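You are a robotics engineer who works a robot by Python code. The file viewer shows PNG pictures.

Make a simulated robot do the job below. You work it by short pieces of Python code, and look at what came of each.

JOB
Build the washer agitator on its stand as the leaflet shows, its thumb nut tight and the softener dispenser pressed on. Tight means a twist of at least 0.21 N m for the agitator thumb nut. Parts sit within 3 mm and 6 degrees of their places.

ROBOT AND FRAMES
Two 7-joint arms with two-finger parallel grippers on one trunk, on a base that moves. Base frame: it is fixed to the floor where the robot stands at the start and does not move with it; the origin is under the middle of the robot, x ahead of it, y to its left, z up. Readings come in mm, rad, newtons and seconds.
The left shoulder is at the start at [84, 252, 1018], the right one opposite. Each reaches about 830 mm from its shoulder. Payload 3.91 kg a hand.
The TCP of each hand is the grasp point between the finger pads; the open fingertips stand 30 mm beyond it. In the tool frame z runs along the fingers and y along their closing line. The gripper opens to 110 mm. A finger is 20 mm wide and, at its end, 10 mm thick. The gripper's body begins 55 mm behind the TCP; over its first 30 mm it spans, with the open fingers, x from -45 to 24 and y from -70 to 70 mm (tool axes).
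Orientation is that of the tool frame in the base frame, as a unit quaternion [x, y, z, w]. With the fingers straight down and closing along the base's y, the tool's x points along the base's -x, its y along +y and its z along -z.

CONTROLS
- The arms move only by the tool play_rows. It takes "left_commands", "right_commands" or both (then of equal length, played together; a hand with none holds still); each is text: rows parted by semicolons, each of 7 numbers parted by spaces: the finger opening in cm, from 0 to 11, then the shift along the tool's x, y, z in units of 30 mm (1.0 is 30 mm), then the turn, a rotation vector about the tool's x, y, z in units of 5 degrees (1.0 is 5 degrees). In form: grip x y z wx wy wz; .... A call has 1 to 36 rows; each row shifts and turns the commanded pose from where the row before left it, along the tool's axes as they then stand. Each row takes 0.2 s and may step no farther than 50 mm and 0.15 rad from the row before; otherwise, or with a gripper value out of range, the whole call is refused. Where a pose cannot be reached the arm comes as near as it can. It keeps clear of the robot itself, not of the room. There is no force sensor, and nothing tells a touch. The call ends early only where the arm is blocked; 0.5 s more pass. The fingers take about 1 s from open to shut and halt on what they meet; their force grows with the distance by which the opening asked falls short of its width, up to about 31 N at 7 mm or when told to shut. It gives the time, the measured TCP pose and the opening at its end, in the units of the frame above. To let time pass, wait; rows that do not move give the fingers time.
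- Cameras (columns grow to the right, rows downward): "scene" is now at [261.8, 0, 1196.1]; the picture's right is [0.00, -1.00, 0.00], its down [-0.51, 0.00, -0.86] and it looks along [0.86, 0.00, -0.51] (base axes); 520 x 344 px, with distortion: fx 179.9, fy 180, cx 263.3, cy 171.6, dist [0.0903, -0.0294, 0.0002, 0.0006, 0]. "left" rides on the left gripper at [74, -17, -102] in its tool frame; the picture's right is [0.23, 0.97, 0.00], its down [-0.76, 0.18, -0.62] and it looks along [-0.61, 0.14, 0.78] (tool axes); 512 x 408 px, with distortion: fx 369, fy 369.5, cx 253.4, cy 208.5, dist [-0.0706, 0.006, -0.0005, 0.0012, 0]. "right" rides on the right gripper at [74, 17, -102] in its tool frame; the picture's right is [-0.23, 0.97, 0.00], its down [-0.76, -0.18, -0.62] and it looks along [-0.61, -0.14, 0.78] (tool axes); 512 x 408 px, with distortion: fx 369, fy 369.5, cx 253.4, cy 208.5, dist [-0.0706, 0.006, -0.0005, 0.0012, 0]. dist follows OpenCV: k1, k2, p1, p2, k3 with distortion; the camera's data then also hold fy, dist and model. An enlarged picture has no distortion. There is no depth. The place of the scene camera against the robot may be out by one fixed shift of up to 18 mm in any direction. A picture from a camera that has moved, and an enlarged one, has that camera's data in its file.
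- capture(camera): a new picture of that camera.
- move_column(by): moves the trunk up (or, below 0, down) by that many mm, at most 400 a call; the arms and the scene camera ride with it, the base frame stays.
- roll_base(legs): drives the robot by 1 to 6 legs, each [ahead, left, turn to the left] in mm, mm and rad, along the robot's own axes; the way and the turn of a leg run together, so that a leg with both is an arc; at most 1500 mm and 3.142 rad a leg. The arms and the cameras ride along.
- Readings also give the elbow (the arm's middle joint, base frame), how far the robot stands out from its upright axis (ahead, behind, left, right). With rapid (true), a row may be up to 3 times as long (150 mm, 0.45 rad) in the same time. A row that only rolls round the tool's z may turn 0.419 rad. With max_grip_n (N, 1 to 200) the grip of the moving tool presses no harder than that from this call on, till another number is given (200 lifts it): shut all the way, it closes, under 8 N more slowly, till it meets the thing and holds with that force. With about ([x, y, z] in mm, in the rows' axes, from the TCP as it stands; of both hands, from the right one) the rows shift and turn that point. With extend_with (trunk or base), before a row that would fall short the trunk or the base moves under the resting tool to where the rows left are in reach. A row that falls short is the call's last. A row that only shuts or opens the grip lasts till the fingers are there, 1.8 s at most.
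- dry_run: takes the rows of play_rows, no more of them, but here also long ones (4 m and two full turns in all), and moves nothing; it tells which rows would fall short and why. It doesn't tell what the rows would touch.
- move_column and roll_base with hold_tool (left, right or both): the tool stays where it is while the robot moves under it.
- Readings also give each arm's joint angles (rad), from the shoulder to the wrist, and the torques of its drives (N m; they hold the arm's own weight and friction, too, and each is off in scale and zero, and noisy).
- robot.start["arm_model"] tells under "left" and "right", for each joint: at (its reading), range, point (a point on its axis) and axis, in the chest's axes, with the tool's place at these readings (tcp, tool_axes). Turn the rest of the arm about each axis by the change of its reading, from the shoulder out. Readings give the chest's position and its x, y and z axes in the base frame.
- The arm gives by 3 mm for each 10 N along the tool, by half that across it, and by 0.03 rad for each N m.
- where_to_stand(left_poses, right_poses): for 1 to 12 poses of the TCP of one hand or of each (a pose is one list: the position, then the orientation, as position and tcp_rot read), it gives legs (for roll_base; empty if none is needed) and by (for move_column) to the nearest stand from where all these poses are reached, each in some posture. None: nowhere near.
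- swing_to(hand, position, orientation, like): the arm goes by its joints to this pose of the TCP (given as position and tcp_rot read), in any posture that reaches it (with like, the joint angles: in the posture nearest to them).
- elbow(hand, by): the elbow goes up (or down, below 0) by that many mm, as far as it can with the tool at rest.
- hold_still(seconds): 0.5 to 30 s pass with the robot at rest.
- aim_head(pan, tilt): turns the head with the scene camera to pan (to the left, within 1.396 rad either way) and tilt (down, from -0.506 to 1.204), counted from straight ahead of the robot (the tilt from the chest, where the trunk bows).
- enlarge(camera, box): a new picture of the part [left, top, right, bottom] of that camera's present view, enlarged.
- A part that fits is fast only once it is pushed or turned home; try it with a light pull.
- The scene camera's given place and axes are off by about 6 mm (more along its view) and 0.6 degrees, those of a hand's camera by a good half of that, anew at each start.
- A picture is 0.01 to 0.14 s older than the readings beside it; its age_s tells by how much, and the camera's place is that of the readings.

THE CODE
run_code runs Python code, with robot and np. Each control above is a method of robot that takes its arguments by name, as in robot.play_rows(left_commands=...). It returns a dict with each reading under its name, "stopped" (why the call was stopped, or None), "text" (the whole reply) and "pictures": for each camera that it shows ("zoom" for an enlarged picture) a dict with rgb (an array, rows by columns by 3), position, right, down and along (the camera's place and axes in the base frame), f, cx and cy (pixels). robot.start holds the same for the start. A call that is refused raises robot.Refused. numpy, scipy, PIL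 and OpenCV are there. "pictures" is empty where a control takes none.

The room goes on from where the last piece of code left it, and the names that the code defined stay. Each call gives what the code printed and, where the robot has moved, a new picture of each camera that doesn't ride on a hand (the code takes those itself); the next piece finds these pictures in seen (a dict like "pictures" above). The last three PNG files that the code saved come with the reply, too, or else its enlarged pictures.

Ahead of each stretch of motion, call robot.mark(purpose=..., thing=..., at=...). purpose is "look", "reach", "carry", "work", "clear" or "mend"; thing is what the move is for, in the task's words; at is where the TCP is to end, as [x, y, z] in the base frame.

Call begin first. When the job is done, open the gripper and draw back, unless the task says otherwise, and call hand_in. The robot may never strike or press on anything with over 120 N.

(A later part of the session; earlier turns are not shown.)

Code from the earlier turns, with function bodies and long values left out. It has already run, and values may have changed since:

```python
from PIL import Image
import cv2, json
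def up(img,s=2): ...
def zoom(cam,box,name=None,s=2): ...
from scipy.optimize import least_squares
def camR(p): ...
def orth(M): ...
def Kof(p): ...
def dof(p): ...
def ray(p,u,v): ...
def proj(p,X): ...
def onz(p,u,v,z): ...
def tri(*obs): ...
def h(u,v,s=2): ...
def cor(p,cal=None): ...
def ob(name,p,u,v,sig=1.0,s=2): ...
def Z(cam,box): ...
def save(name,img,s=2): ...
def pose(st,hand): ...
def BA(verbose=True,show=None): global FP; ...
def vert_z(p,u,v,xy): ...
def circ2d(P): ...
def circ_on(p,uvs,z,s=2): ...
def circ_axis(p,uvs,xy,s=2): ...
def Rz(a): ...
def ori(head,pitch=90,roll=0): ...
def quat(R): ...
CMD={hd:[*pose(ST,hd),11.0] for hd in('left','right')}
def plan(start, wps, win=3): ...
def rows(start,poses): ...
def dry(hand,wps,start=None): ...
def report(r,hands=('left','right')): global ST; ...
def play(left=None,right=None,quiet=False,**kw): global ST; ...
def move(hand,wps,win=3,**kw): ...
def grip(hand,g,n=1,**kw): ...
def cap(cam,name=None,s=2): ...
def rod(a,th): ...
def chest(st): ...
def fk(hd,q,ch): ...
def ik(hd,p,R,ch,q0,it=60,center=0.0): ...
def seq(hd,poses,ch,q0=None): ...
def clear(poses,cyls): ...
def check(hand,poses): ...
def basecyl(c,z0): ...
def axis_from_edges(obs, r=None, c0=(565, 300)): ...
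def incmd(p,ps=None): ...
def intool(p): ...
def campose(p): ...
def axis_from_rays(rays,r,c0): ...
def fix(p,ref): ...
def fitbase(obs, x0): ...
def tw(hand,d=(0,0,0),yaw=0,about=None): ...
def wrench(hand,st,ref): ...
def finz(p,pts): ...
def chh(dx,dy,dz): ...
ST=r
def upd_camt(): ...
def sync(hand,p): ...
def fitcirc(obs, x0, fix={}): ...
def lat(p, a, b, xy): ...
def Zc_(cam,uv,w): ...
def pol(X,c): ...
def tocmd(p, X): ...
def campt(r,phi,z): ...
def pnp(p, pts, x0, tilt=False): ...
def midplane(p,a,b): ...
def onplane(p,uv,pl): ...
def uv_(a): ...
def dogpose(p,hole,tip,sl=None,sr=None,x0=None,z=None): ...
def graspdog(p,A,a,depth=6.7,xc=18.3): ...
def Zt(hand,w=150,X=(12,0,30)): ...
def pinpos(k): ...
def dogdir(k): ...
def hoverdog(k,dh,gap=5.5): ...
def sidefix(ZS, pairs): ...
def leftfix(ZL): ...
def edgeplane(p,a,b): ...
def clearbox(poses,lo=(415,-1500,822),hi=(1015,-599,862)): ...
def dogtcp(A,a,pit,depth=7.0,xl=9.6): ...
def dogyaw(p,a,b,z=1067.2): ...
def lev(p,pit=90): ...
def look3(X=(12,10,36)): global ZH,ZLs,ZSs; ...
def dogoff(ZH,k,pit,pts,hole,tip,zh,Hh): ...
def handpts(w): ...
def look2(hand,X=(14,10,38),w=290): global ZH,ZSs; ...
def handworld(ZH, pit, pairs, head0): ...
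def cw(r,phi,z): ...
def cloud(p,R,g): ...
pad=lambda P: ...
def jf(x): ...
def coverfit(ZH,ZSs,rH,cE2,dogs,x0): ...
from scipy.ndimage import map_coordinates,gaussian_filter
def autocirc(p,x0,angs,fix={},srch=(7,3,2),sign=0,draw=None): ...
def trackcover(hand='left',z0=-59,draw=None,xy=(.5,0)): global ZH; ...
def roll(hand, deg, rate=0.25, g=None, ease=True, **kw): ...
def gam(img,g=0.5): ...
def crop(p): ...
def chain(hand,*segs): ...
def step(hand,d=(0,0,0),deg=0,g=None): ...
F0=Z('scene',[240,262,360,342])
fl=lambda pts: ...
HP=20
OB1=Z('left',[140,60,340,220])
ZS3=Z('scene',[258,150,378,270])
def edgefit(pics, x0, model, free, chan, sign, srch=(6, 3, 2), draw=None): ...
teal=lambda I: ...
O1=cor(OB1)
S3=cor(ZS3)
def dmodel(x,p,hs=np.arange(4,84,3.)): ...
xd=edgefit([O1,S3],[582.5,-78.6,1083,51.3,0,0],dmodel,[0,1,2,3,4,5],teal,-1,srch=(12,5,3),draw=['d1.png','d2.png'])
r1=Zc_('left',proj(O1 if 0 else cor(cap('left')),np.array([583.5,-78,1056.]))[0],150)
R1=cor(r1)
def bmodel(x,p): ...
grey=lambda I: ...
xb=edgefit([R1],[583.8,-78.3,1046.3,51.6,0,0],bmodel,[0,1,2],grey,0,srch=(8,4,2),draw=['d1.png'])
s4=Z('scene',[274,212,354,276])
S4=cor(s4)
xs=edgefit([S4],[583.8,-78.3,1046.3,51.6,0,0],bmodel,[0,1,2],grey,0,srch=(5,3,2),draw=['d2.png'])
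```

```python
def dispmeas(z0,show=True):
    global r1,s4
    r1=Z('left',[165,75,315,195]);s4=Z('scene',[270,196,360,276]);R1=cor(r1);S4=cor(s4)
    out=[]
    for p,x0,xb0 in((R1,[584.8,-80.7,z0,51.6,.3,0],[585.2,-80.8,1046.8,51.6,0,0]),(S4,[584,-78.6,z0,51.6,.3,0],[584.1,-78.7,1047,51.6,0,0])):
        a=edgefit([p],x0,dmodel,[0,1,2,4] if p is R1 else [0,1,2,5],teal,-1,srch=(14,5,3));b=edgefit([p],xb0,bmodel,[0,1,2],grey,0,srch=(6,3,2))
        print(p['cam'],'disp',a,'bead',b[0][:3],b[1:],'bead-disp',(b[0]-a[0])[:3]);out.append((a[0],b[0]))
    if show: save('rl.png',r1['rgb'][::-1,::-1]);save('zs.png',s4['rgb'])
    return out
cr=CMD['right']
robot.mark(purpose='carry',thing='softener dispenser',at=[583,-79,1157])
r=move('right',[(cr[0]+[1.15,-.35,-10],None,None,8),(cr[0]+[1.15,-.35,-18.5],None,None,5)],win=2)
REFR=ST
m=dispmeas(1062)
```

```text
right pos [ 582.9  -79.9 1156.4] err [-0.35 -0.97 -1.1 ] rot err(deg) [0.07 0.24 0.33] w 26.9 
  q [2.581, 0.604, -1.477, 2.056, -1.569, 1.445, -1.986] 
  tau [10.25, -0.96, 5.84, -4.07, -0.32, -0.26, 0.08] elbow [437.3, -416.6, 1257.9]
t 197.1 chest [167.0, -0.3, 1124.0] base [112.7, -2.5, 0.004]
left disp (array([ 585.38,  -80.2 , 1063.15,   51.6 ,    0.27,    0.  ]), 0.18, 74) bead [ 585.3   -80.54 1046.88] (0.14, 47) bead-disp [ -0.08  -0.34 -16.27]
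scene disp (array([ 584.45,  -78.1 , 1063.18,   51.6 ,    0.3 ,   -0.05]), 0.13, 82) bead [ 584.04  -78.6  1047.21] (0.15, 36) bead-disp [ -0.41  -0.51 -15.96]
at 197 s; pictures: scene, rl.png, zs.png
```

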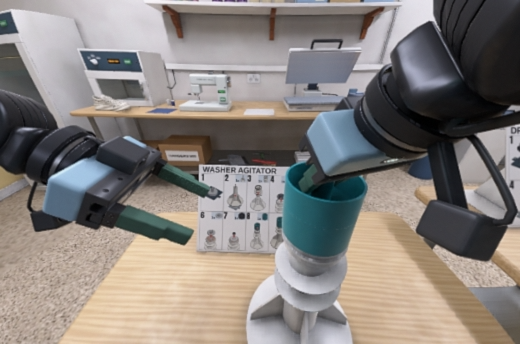

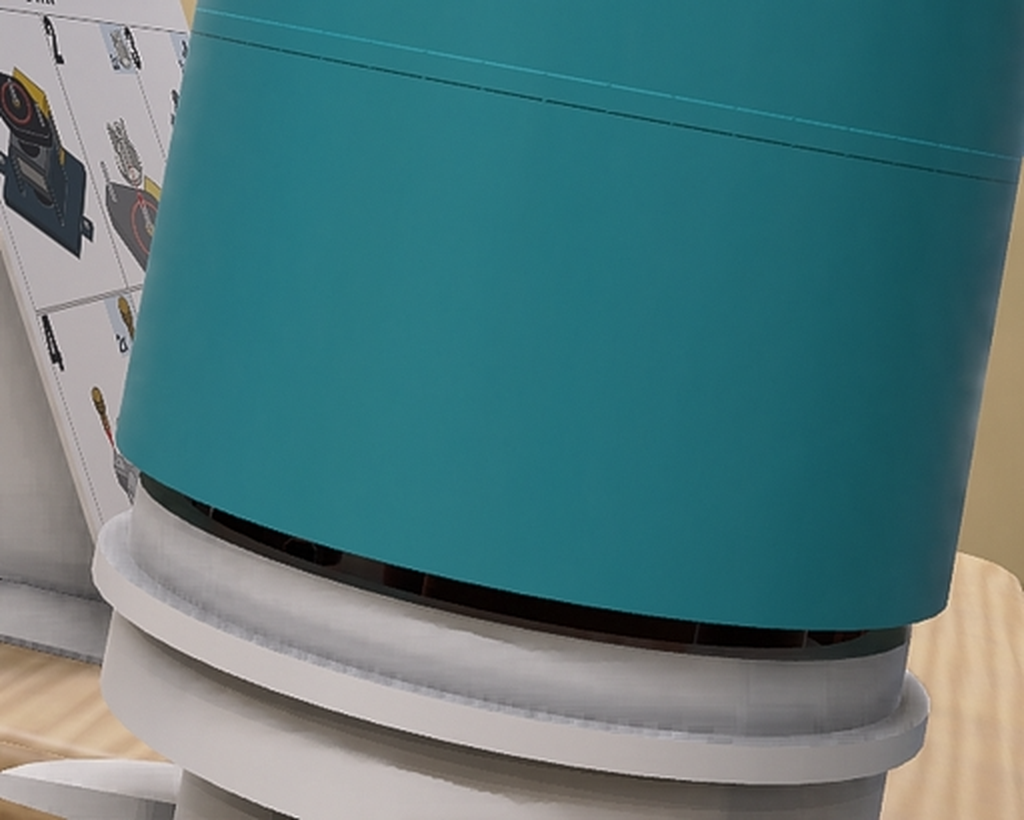

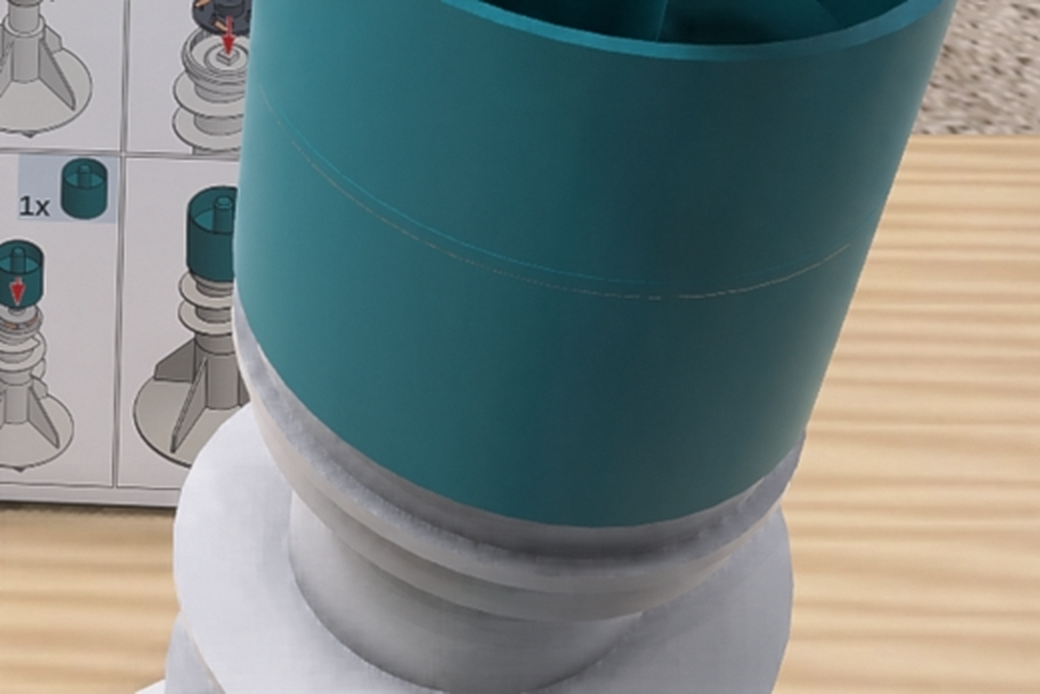

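```python
cr=CMD['right']
robot.mark(purpose='work',thing='softener dispenser',at=[583,-79,1144])
r=move('right',[(cr[0]+[-.1,-.45,-3],None,None,3),(cr[0]+[-.1,-.45,-13.5],None,None,3)],win=1)
print(wrench('right',ST,REFR))
m=dispmeas(1053)
ZR=Zc_('right',(240,150),330); save('zr.png',gam(ZR['rgb'],.8))
```

```text
right pos [ 582.2  -78.9 1145.8] err [-0.95  0.48  1.8 ] rot err(deg) [0.14 0.03 0.22] w 26.9 
  q [2.562, 0.609, -1.489, 2.084, -1.6, 1.433, -1.967] 
  tau [8.97, -0.84, 5.01, -4.0, -0.29, -0.16, 0.09] elbow [437.5, -418.3, 1252.4]
t 198.6 chest [166.6, -0.3, 1124.1] base [112.7, -2.4, 0.004]
[-1.09  0.42  2.54 -0.09  0.04 -0.04]
left disp (array([ 585.47,  -80.81, 1051.02,   51.6 ,    0.01,    0.  ]), 0.01, 82) bead [ 585.31  -80.8  1046.79] (0.02, 46) bead-disp [-0.17  0.02 -4.23]
scene disp (array([ 584.52,  -78.8 , 1050.92,   51.6 ,    0.3 ,   -0.06]), 0.2, 87) bead [ 583.96  -78.61 1047.47] (0.17, 39) bead-disp [-0.56  0.2  -3.45]
at 199 s; pictures: scene, rl.png, zs.png, zr.png
```

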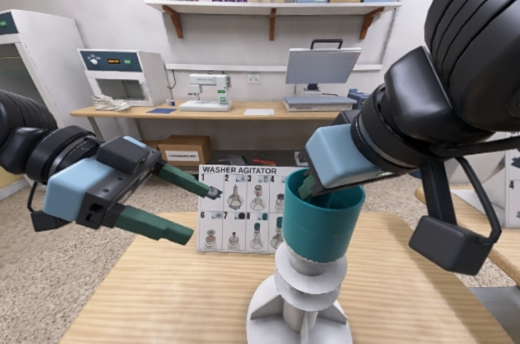

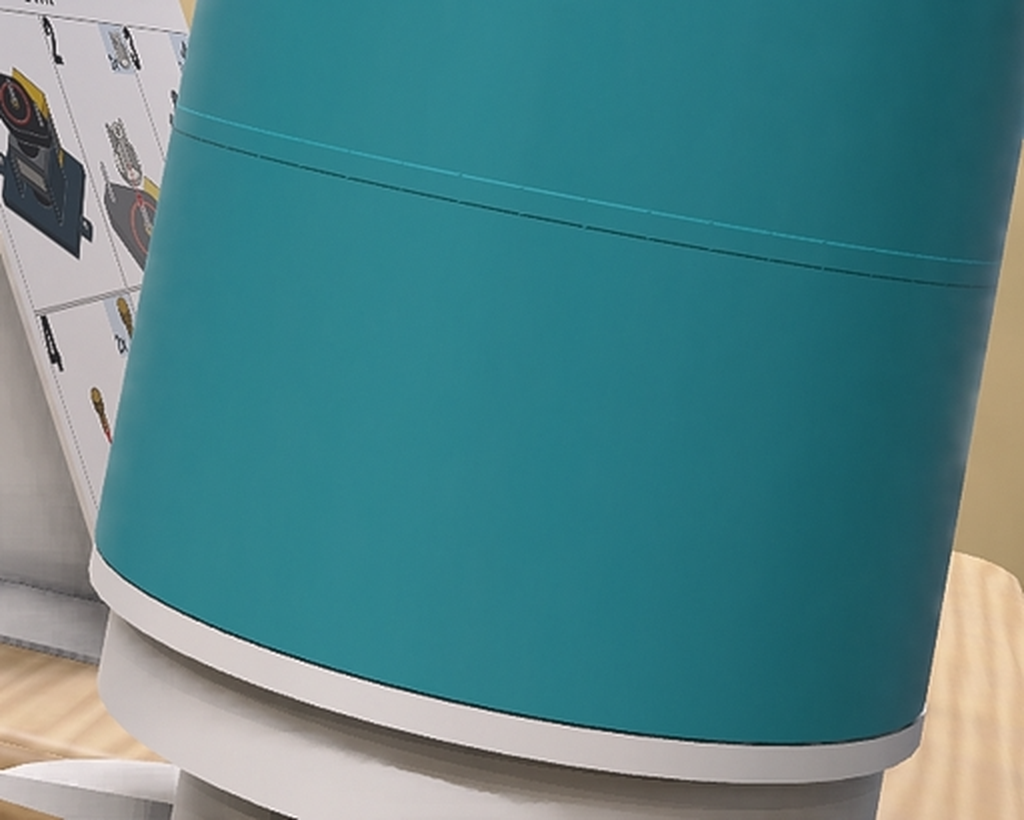

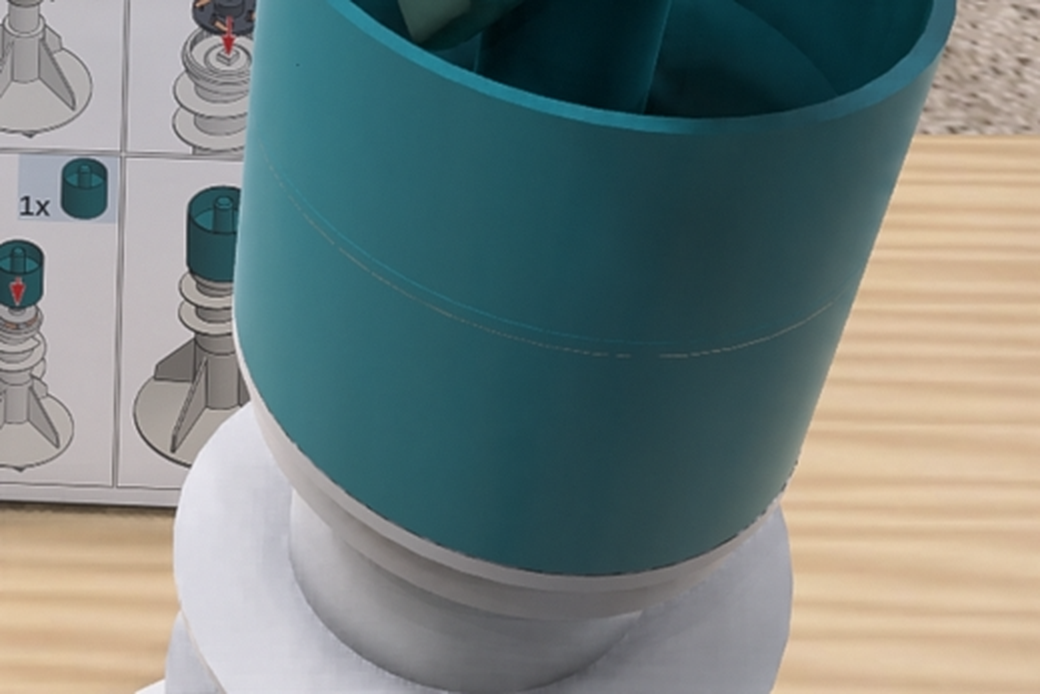

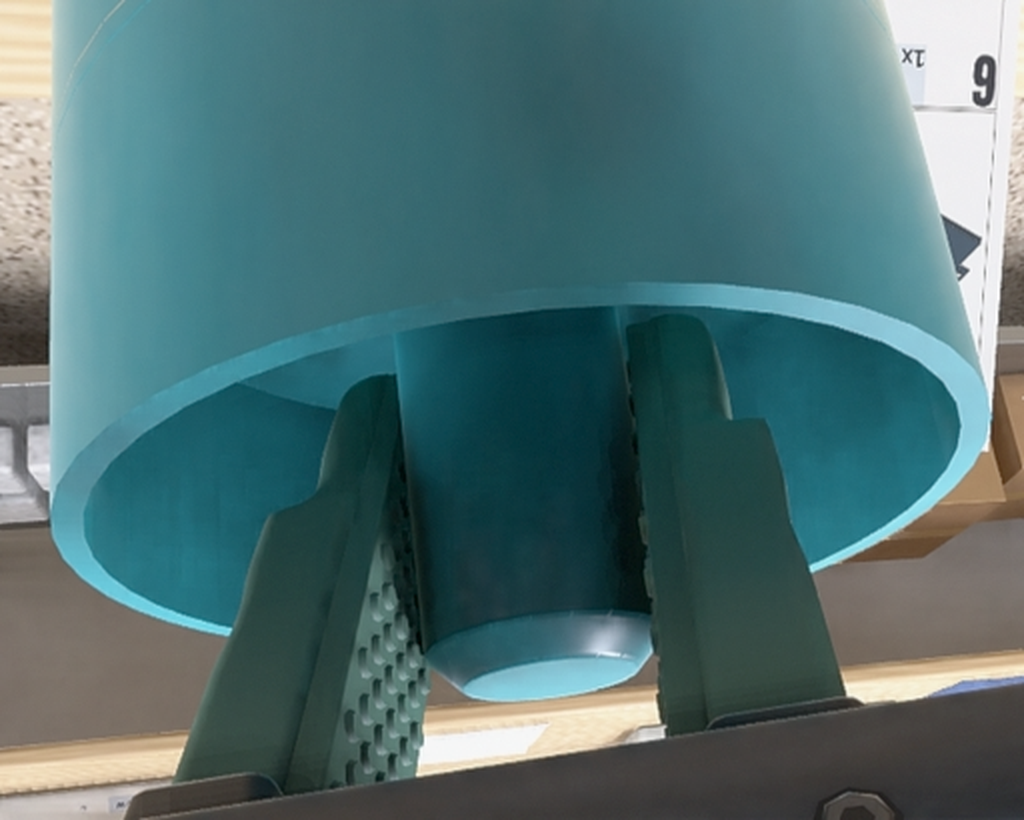

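```python
cr=CMD['right'];P0=cr[0].copy()
robot.mark(purpose='work',thing='softener dispenser',at=[583,-79,1144])
r=move('right',[(P0+uv_(HP)*1.7+[0,0,-6.0],None,None,2)],win=1)
print(wrench('right',ST,REFR))
m=dispmeas(1051)
ZR=Zc_('right',(240,150),330); save('zr.png',gam(ZR['rgb'],.8))
```

```text
right pos [ 582.1  -78.7 1145.6] err [-2.65  0.1   7.6 ] rot err(deg) [ 0.06 -0.13  0.19] w 26.9 
  q [2.569, 0.609, -1.503, 2.082, -1.6, 1.422, -1.967] 
  tau [3.76, -3.38, -0.03, -0.84, 0.53, -0.13, 0.16] elbow [434.4, -418.0, 1255.5]
t 199.6 chest [165.7, -0.1, 1124.1] base [112.7, -2.5, 0.004]
[-0.13 -3.23 19.36 -0.14  1.1   0.27]
left disp (array([ 583.97,  -80.65, 1051.09,   51.6 ,    0.01,    0.  ]), 0.03, 84) bead [ 583.99  -80.61 1047.05] (0.19, 47) bead-disp [ 0.03  0.04 -4.04]
scene disp (array([ 584.41,  -78.64, 1050.82,   51.6 ,    0.3 ,   -0.02]), 0.19, 88) bead [ 584.3   -78.58 1047.04] (0.18, 40) bead-disp [-0.11  0.06 -3.79]
at 200 s; pictures: scene, rl.png, zs.png, zr.png
```

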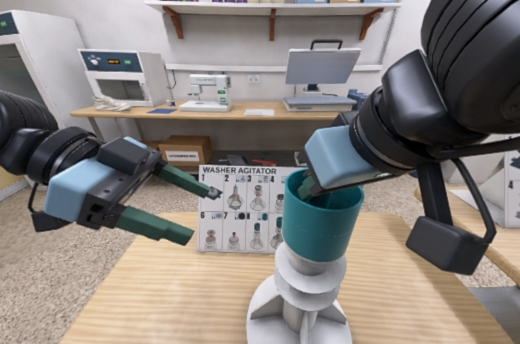

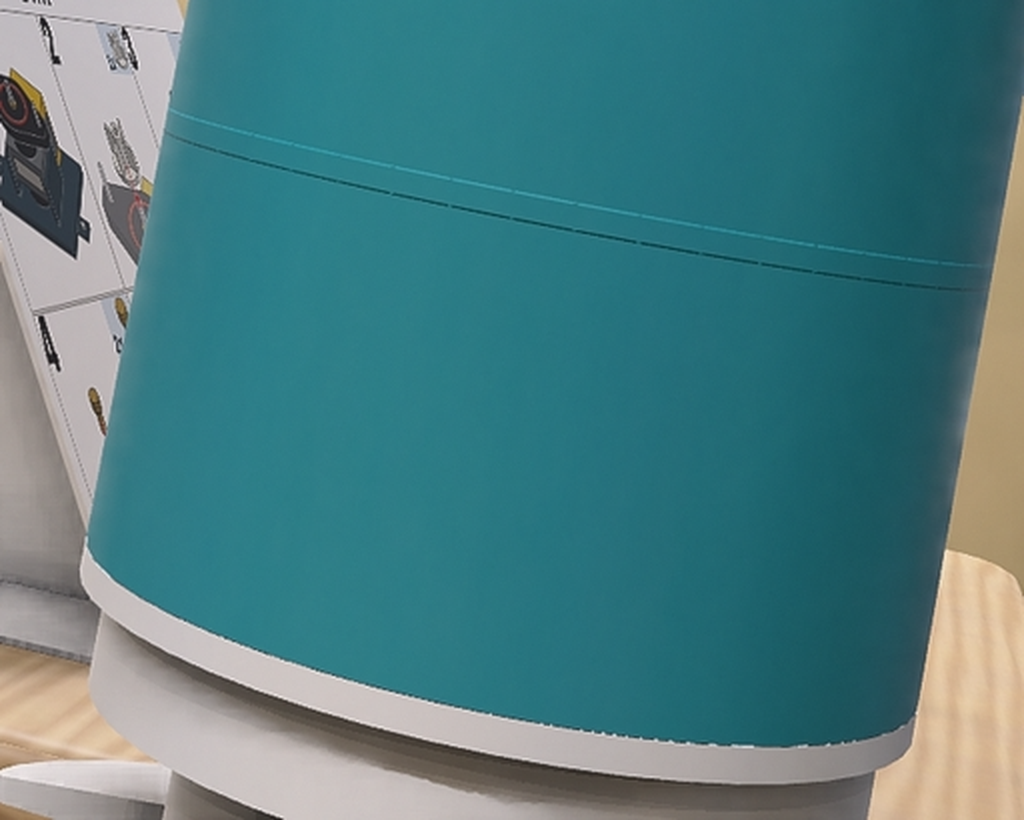

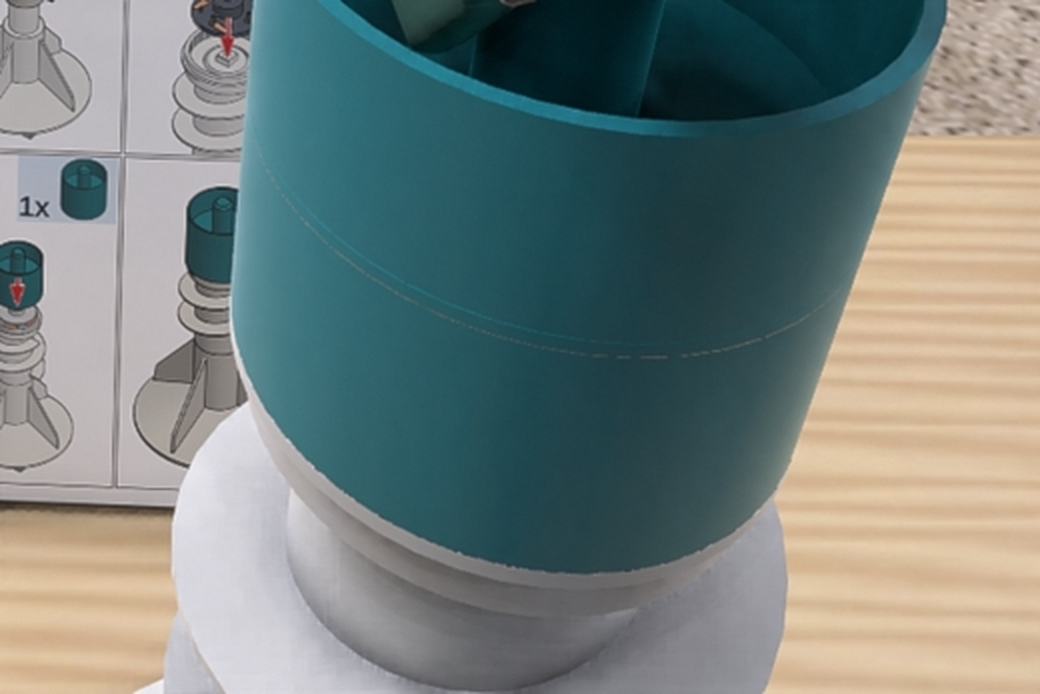

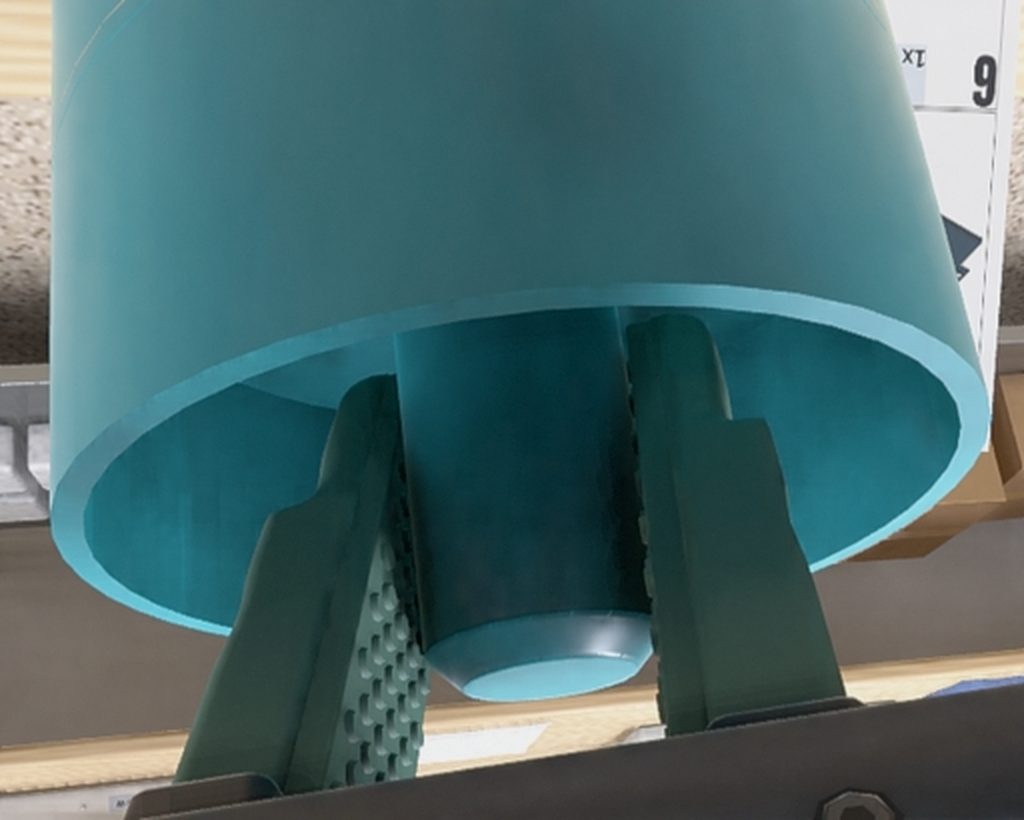

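```python
robot.mark(purpose='work',thing='softener dispenser',at=[583,-79,1147])
r=move('right',[(P0-uv_(HP)*.6+[0,0,3.8],None,None,3.5)],win=1)
print(wrench('right',ST,REFR))
m=dispmeas(1051)
```

```text
right pos [ 582.9  -79.9 1145.9] err [ 0.32 -0.31 -1.9 ] rot err(deg) [0.13 0.29 0.1 ] w 26.9 
  q [2.569, 0.613, -1.497, 2.082, -1.592, 1.426, -1.969] 
  tau [10.67, -0.93, 7.23, -5.15, -0.46, -0.21, -0.03] elbow [438.5, -418.8, 1255.9]
t 200.5 chest [167.8, -0.3, 1124.0] base [112.7, -2.5, 0.004]
[-1.66 -0.67 -4.79  0.36 -0.61 -0.05]
left disp (array([ 583.79,  -80.34, 1051.56,   51.6 ,    0.52,    0.  ]), 0.02, 82) bead [ 584.92  -82.05 1047.03] (0.31, 42) bead-disp [ 1.13 -1.71 -4.54]
scene disp (array([ 584.5 ,  -79.55, 1050.96,   51.6 ,    0.3 ,    0.1 ]), 0.18, 89) bead [ 583.87  -79.18 1047.99] (0.18, 39) bead-disp [-0.64  0.37 -2.97]
at 201 s; pictures: scene, rl.png, zs.png
```

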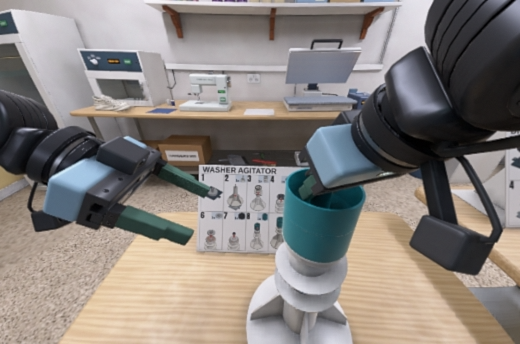

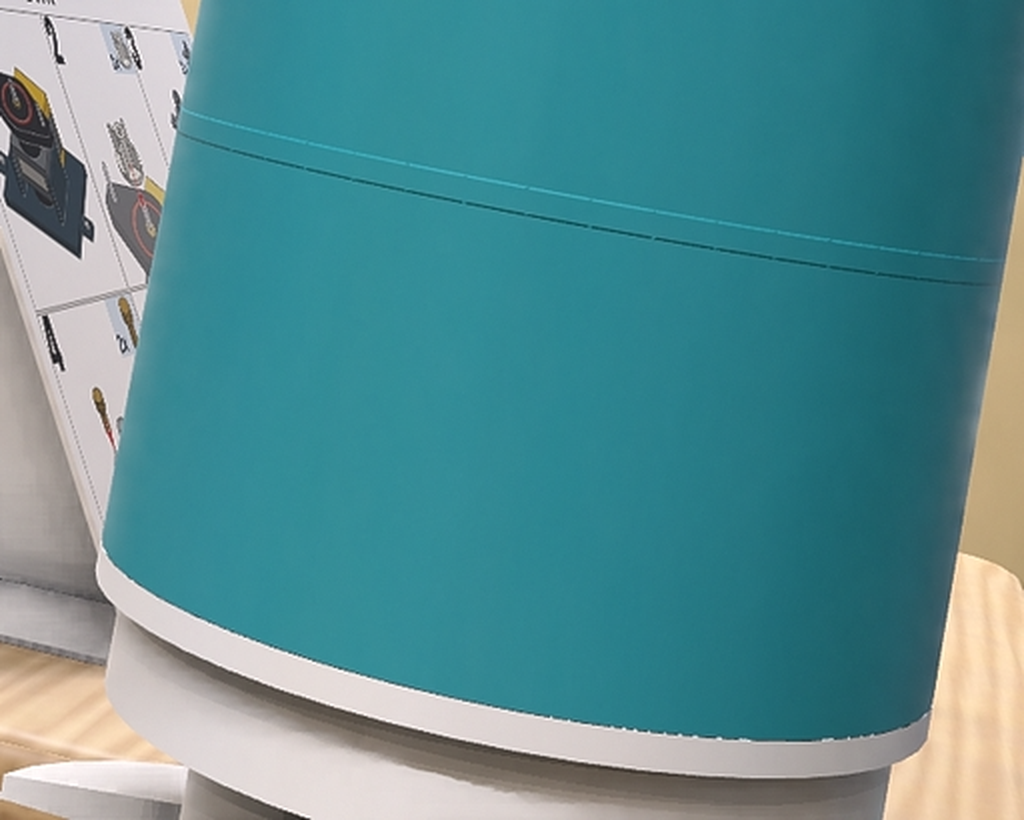

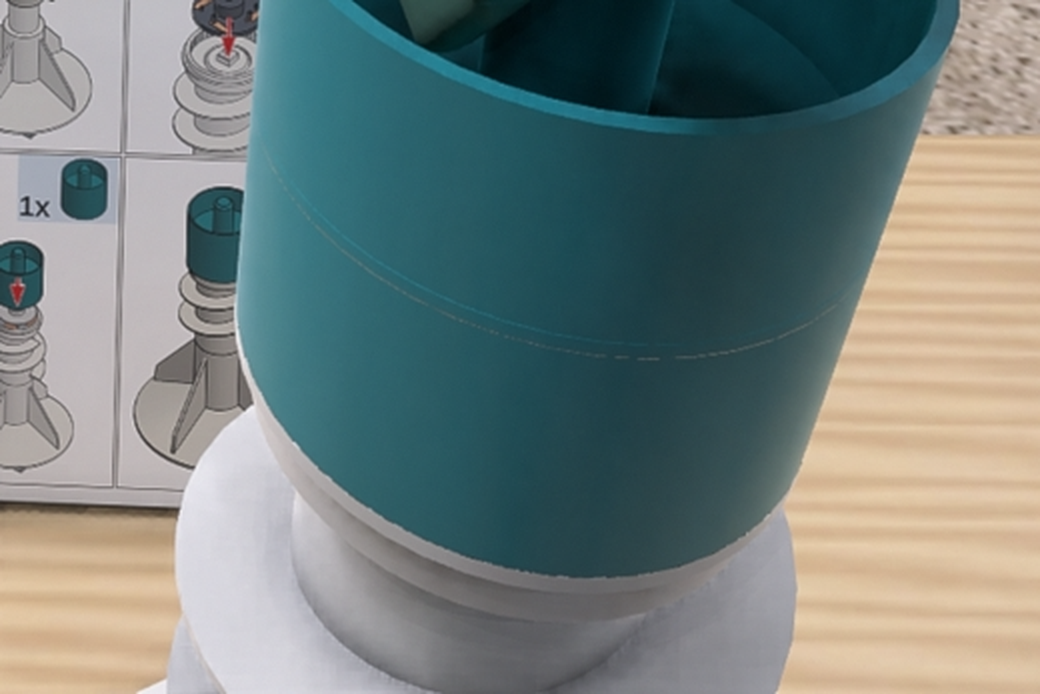

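```python
cr=CMD['right'];N0=P0+[0,0,0.3]
p0=[(N0,cr[1],0.),(N0,cr[1],4.4)]
pw=plan(p0[-1],[(N0+[-6,-2,62],None,None,15),((575,-170,1225),ori(22,52),6.,30),((570,-280,1190),ori(25,48),7.,34)],3)
cyl=[(583.5,-78.5,52,1050,1143),(583.5,-78.5,14,1100,1161)]
print(clear(pw,cyl[1:]),clear(pw,cyl))
check('right',p0+pw)
robot.mark(purpose='clear',thing='softener dispenser',at=[570,-280,1190])
r=play(right=p0+pw)
m=dispmeas(1051,show=False)
f=cap('left'); save('fl.png',f['rgb'][::-1,::-1])
zf=Z('scene',[200,150,420,344]); save('zf.png',zf['rgb'])
save('rl.png',r1['rgb'][::-1,::-1])
```

```text
[7, 7, 7, 7, 11, 19, 25, 40, 61, 82, 108, 129, 136] [-25, -15, 0, 7, 11, 19, 25, 40, 49, 59, 79, 96, 102]
model: worst err 0.0 margins [0.43 0.43 0.43 0.45 0.45 0.43 0.41 0.4  0.4  0.4  0.41 0.4  0.37 0.36 0.35] q [ 2.34  1.21 -1.1   2.16 -1.47  1.49 -2.56] elbow [ 317.72 -554.77 1164.97]
every row is in reach
right pos [ 570.8 -279.3 1189.2] err [ 0.8  0.7 -0.8] rot err(deg) [ 0.11 -0.16  0.28] w 69.7 
  q [2.567, 1.236, -1.361, 2.154, -1.428, 1.4, -2.58] 
  tau [6.02, -6.38, 5.57, -2.91, -0.22, -0.62, 0.09] elbow [298.2, -557.6, 1180.6]
t 204.4 chest [167.8, 1.1, 1122.0] base [112.7, -2.5, 0.004]
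left disp (array([ 582.68,  -79.9 , 1051.13,   51.6 ,    0.06,    0.  ]), 0.01, 79) bead [ 582.71  -79.8  1047.11] (0.18, 46) bead-disp [ 0.03  0.09 -4.03]
scene disp (array([ 583.13,  -78.96, 1050.81,   51.6 ,    0.3 ,   -0.08]), 0.2, 88) bead [ 582.98  -78.87 1051.15] (0.17, 46) bead-disp [-0.15  0.09  0.34]
at 204 s; pictures: scene, fl.png, zf.png, rl.png
```

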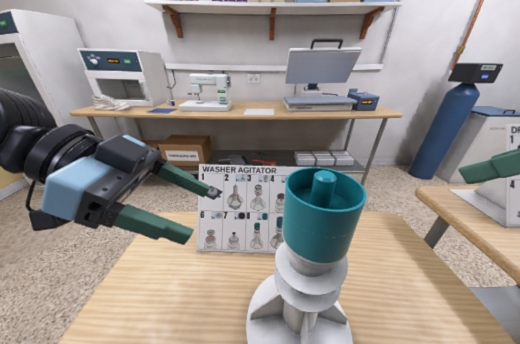

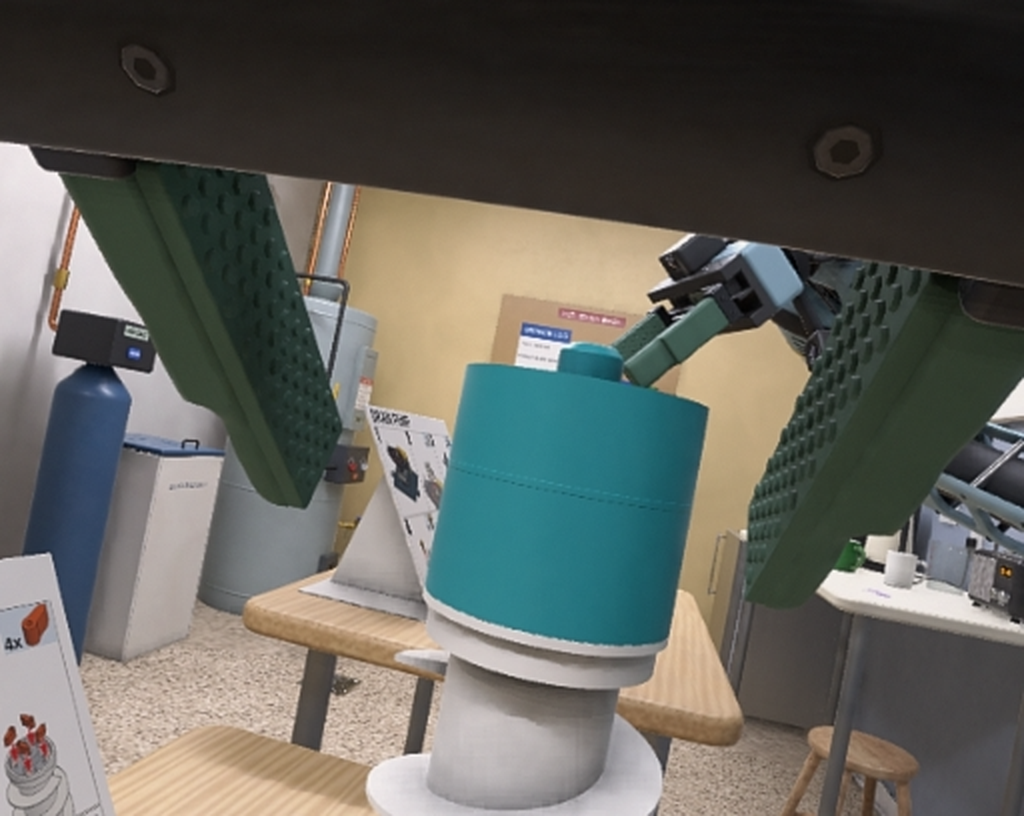

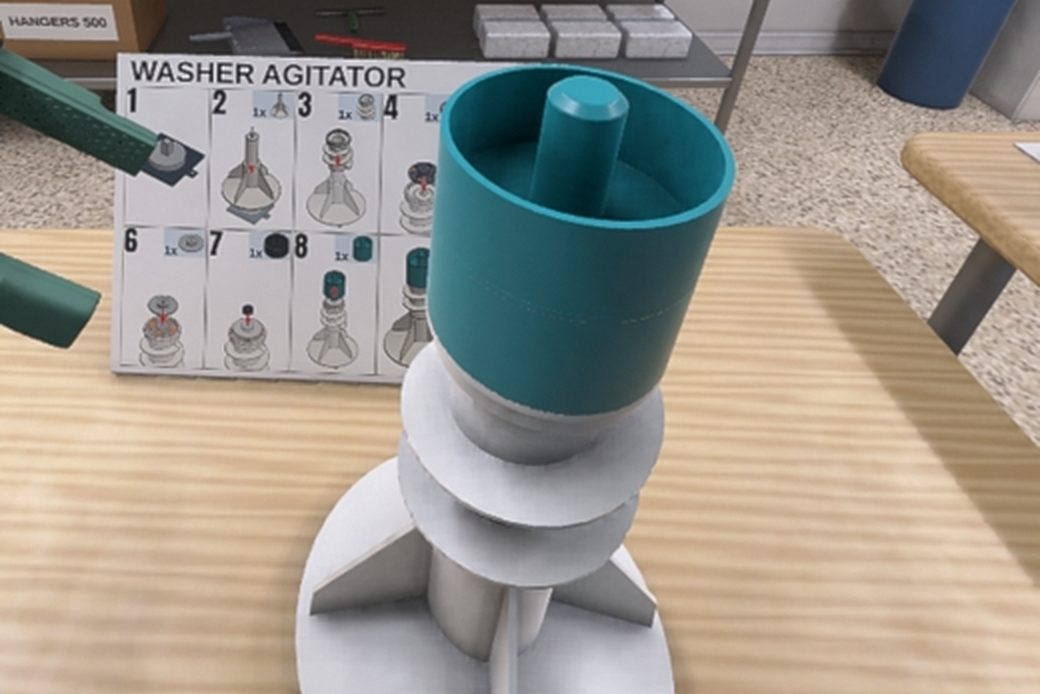

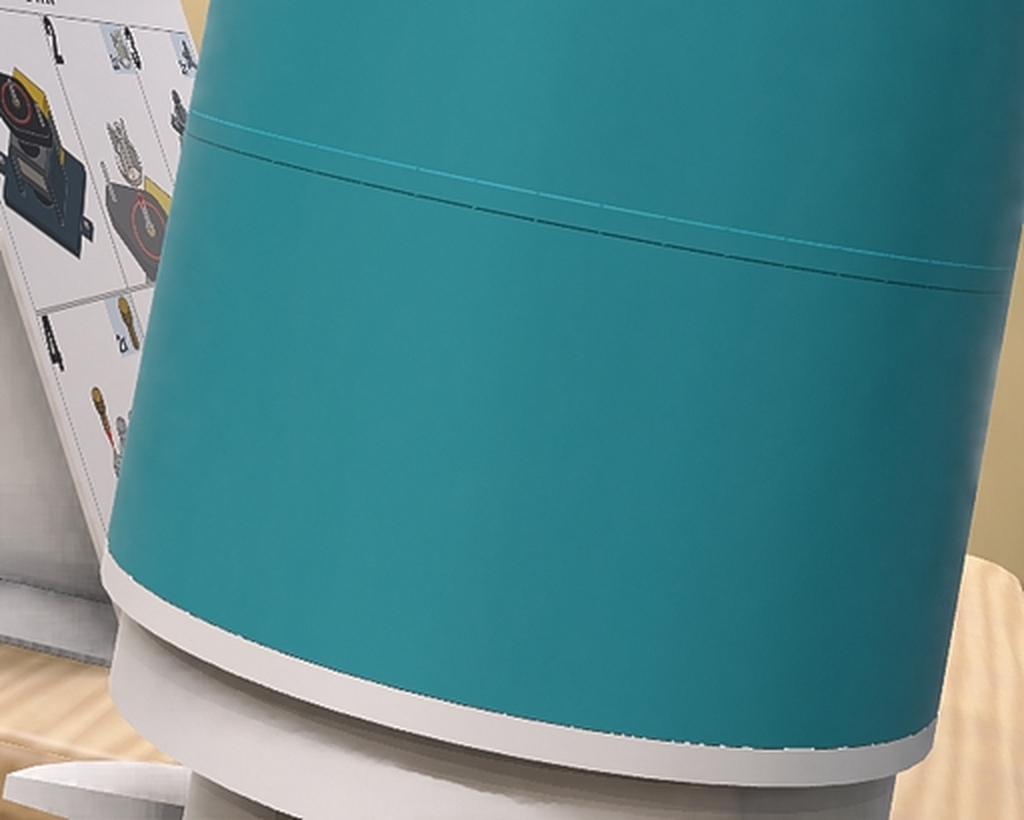

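```python
F3=Z('scene',[240,262,360,342]); Image.fromarray(np.hstack([F0['rgb'],F3['rgb']])).save('f3.png')
print(clear([CMD['left']],cyl+[(583,-78.7,68,700,1030)]),clear([CMD['right']],cyl),ST['left_gripper_width'],ST['right_gripper_width'])
```

```text
[118] [102] 79.5 69.7
at 204 s; pictures: f3.png
```

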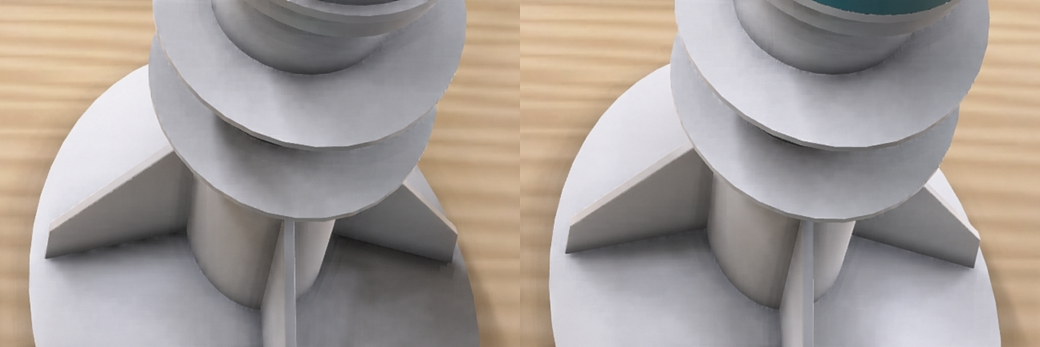

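Request:
hand_in()

```text
Handed in.
```

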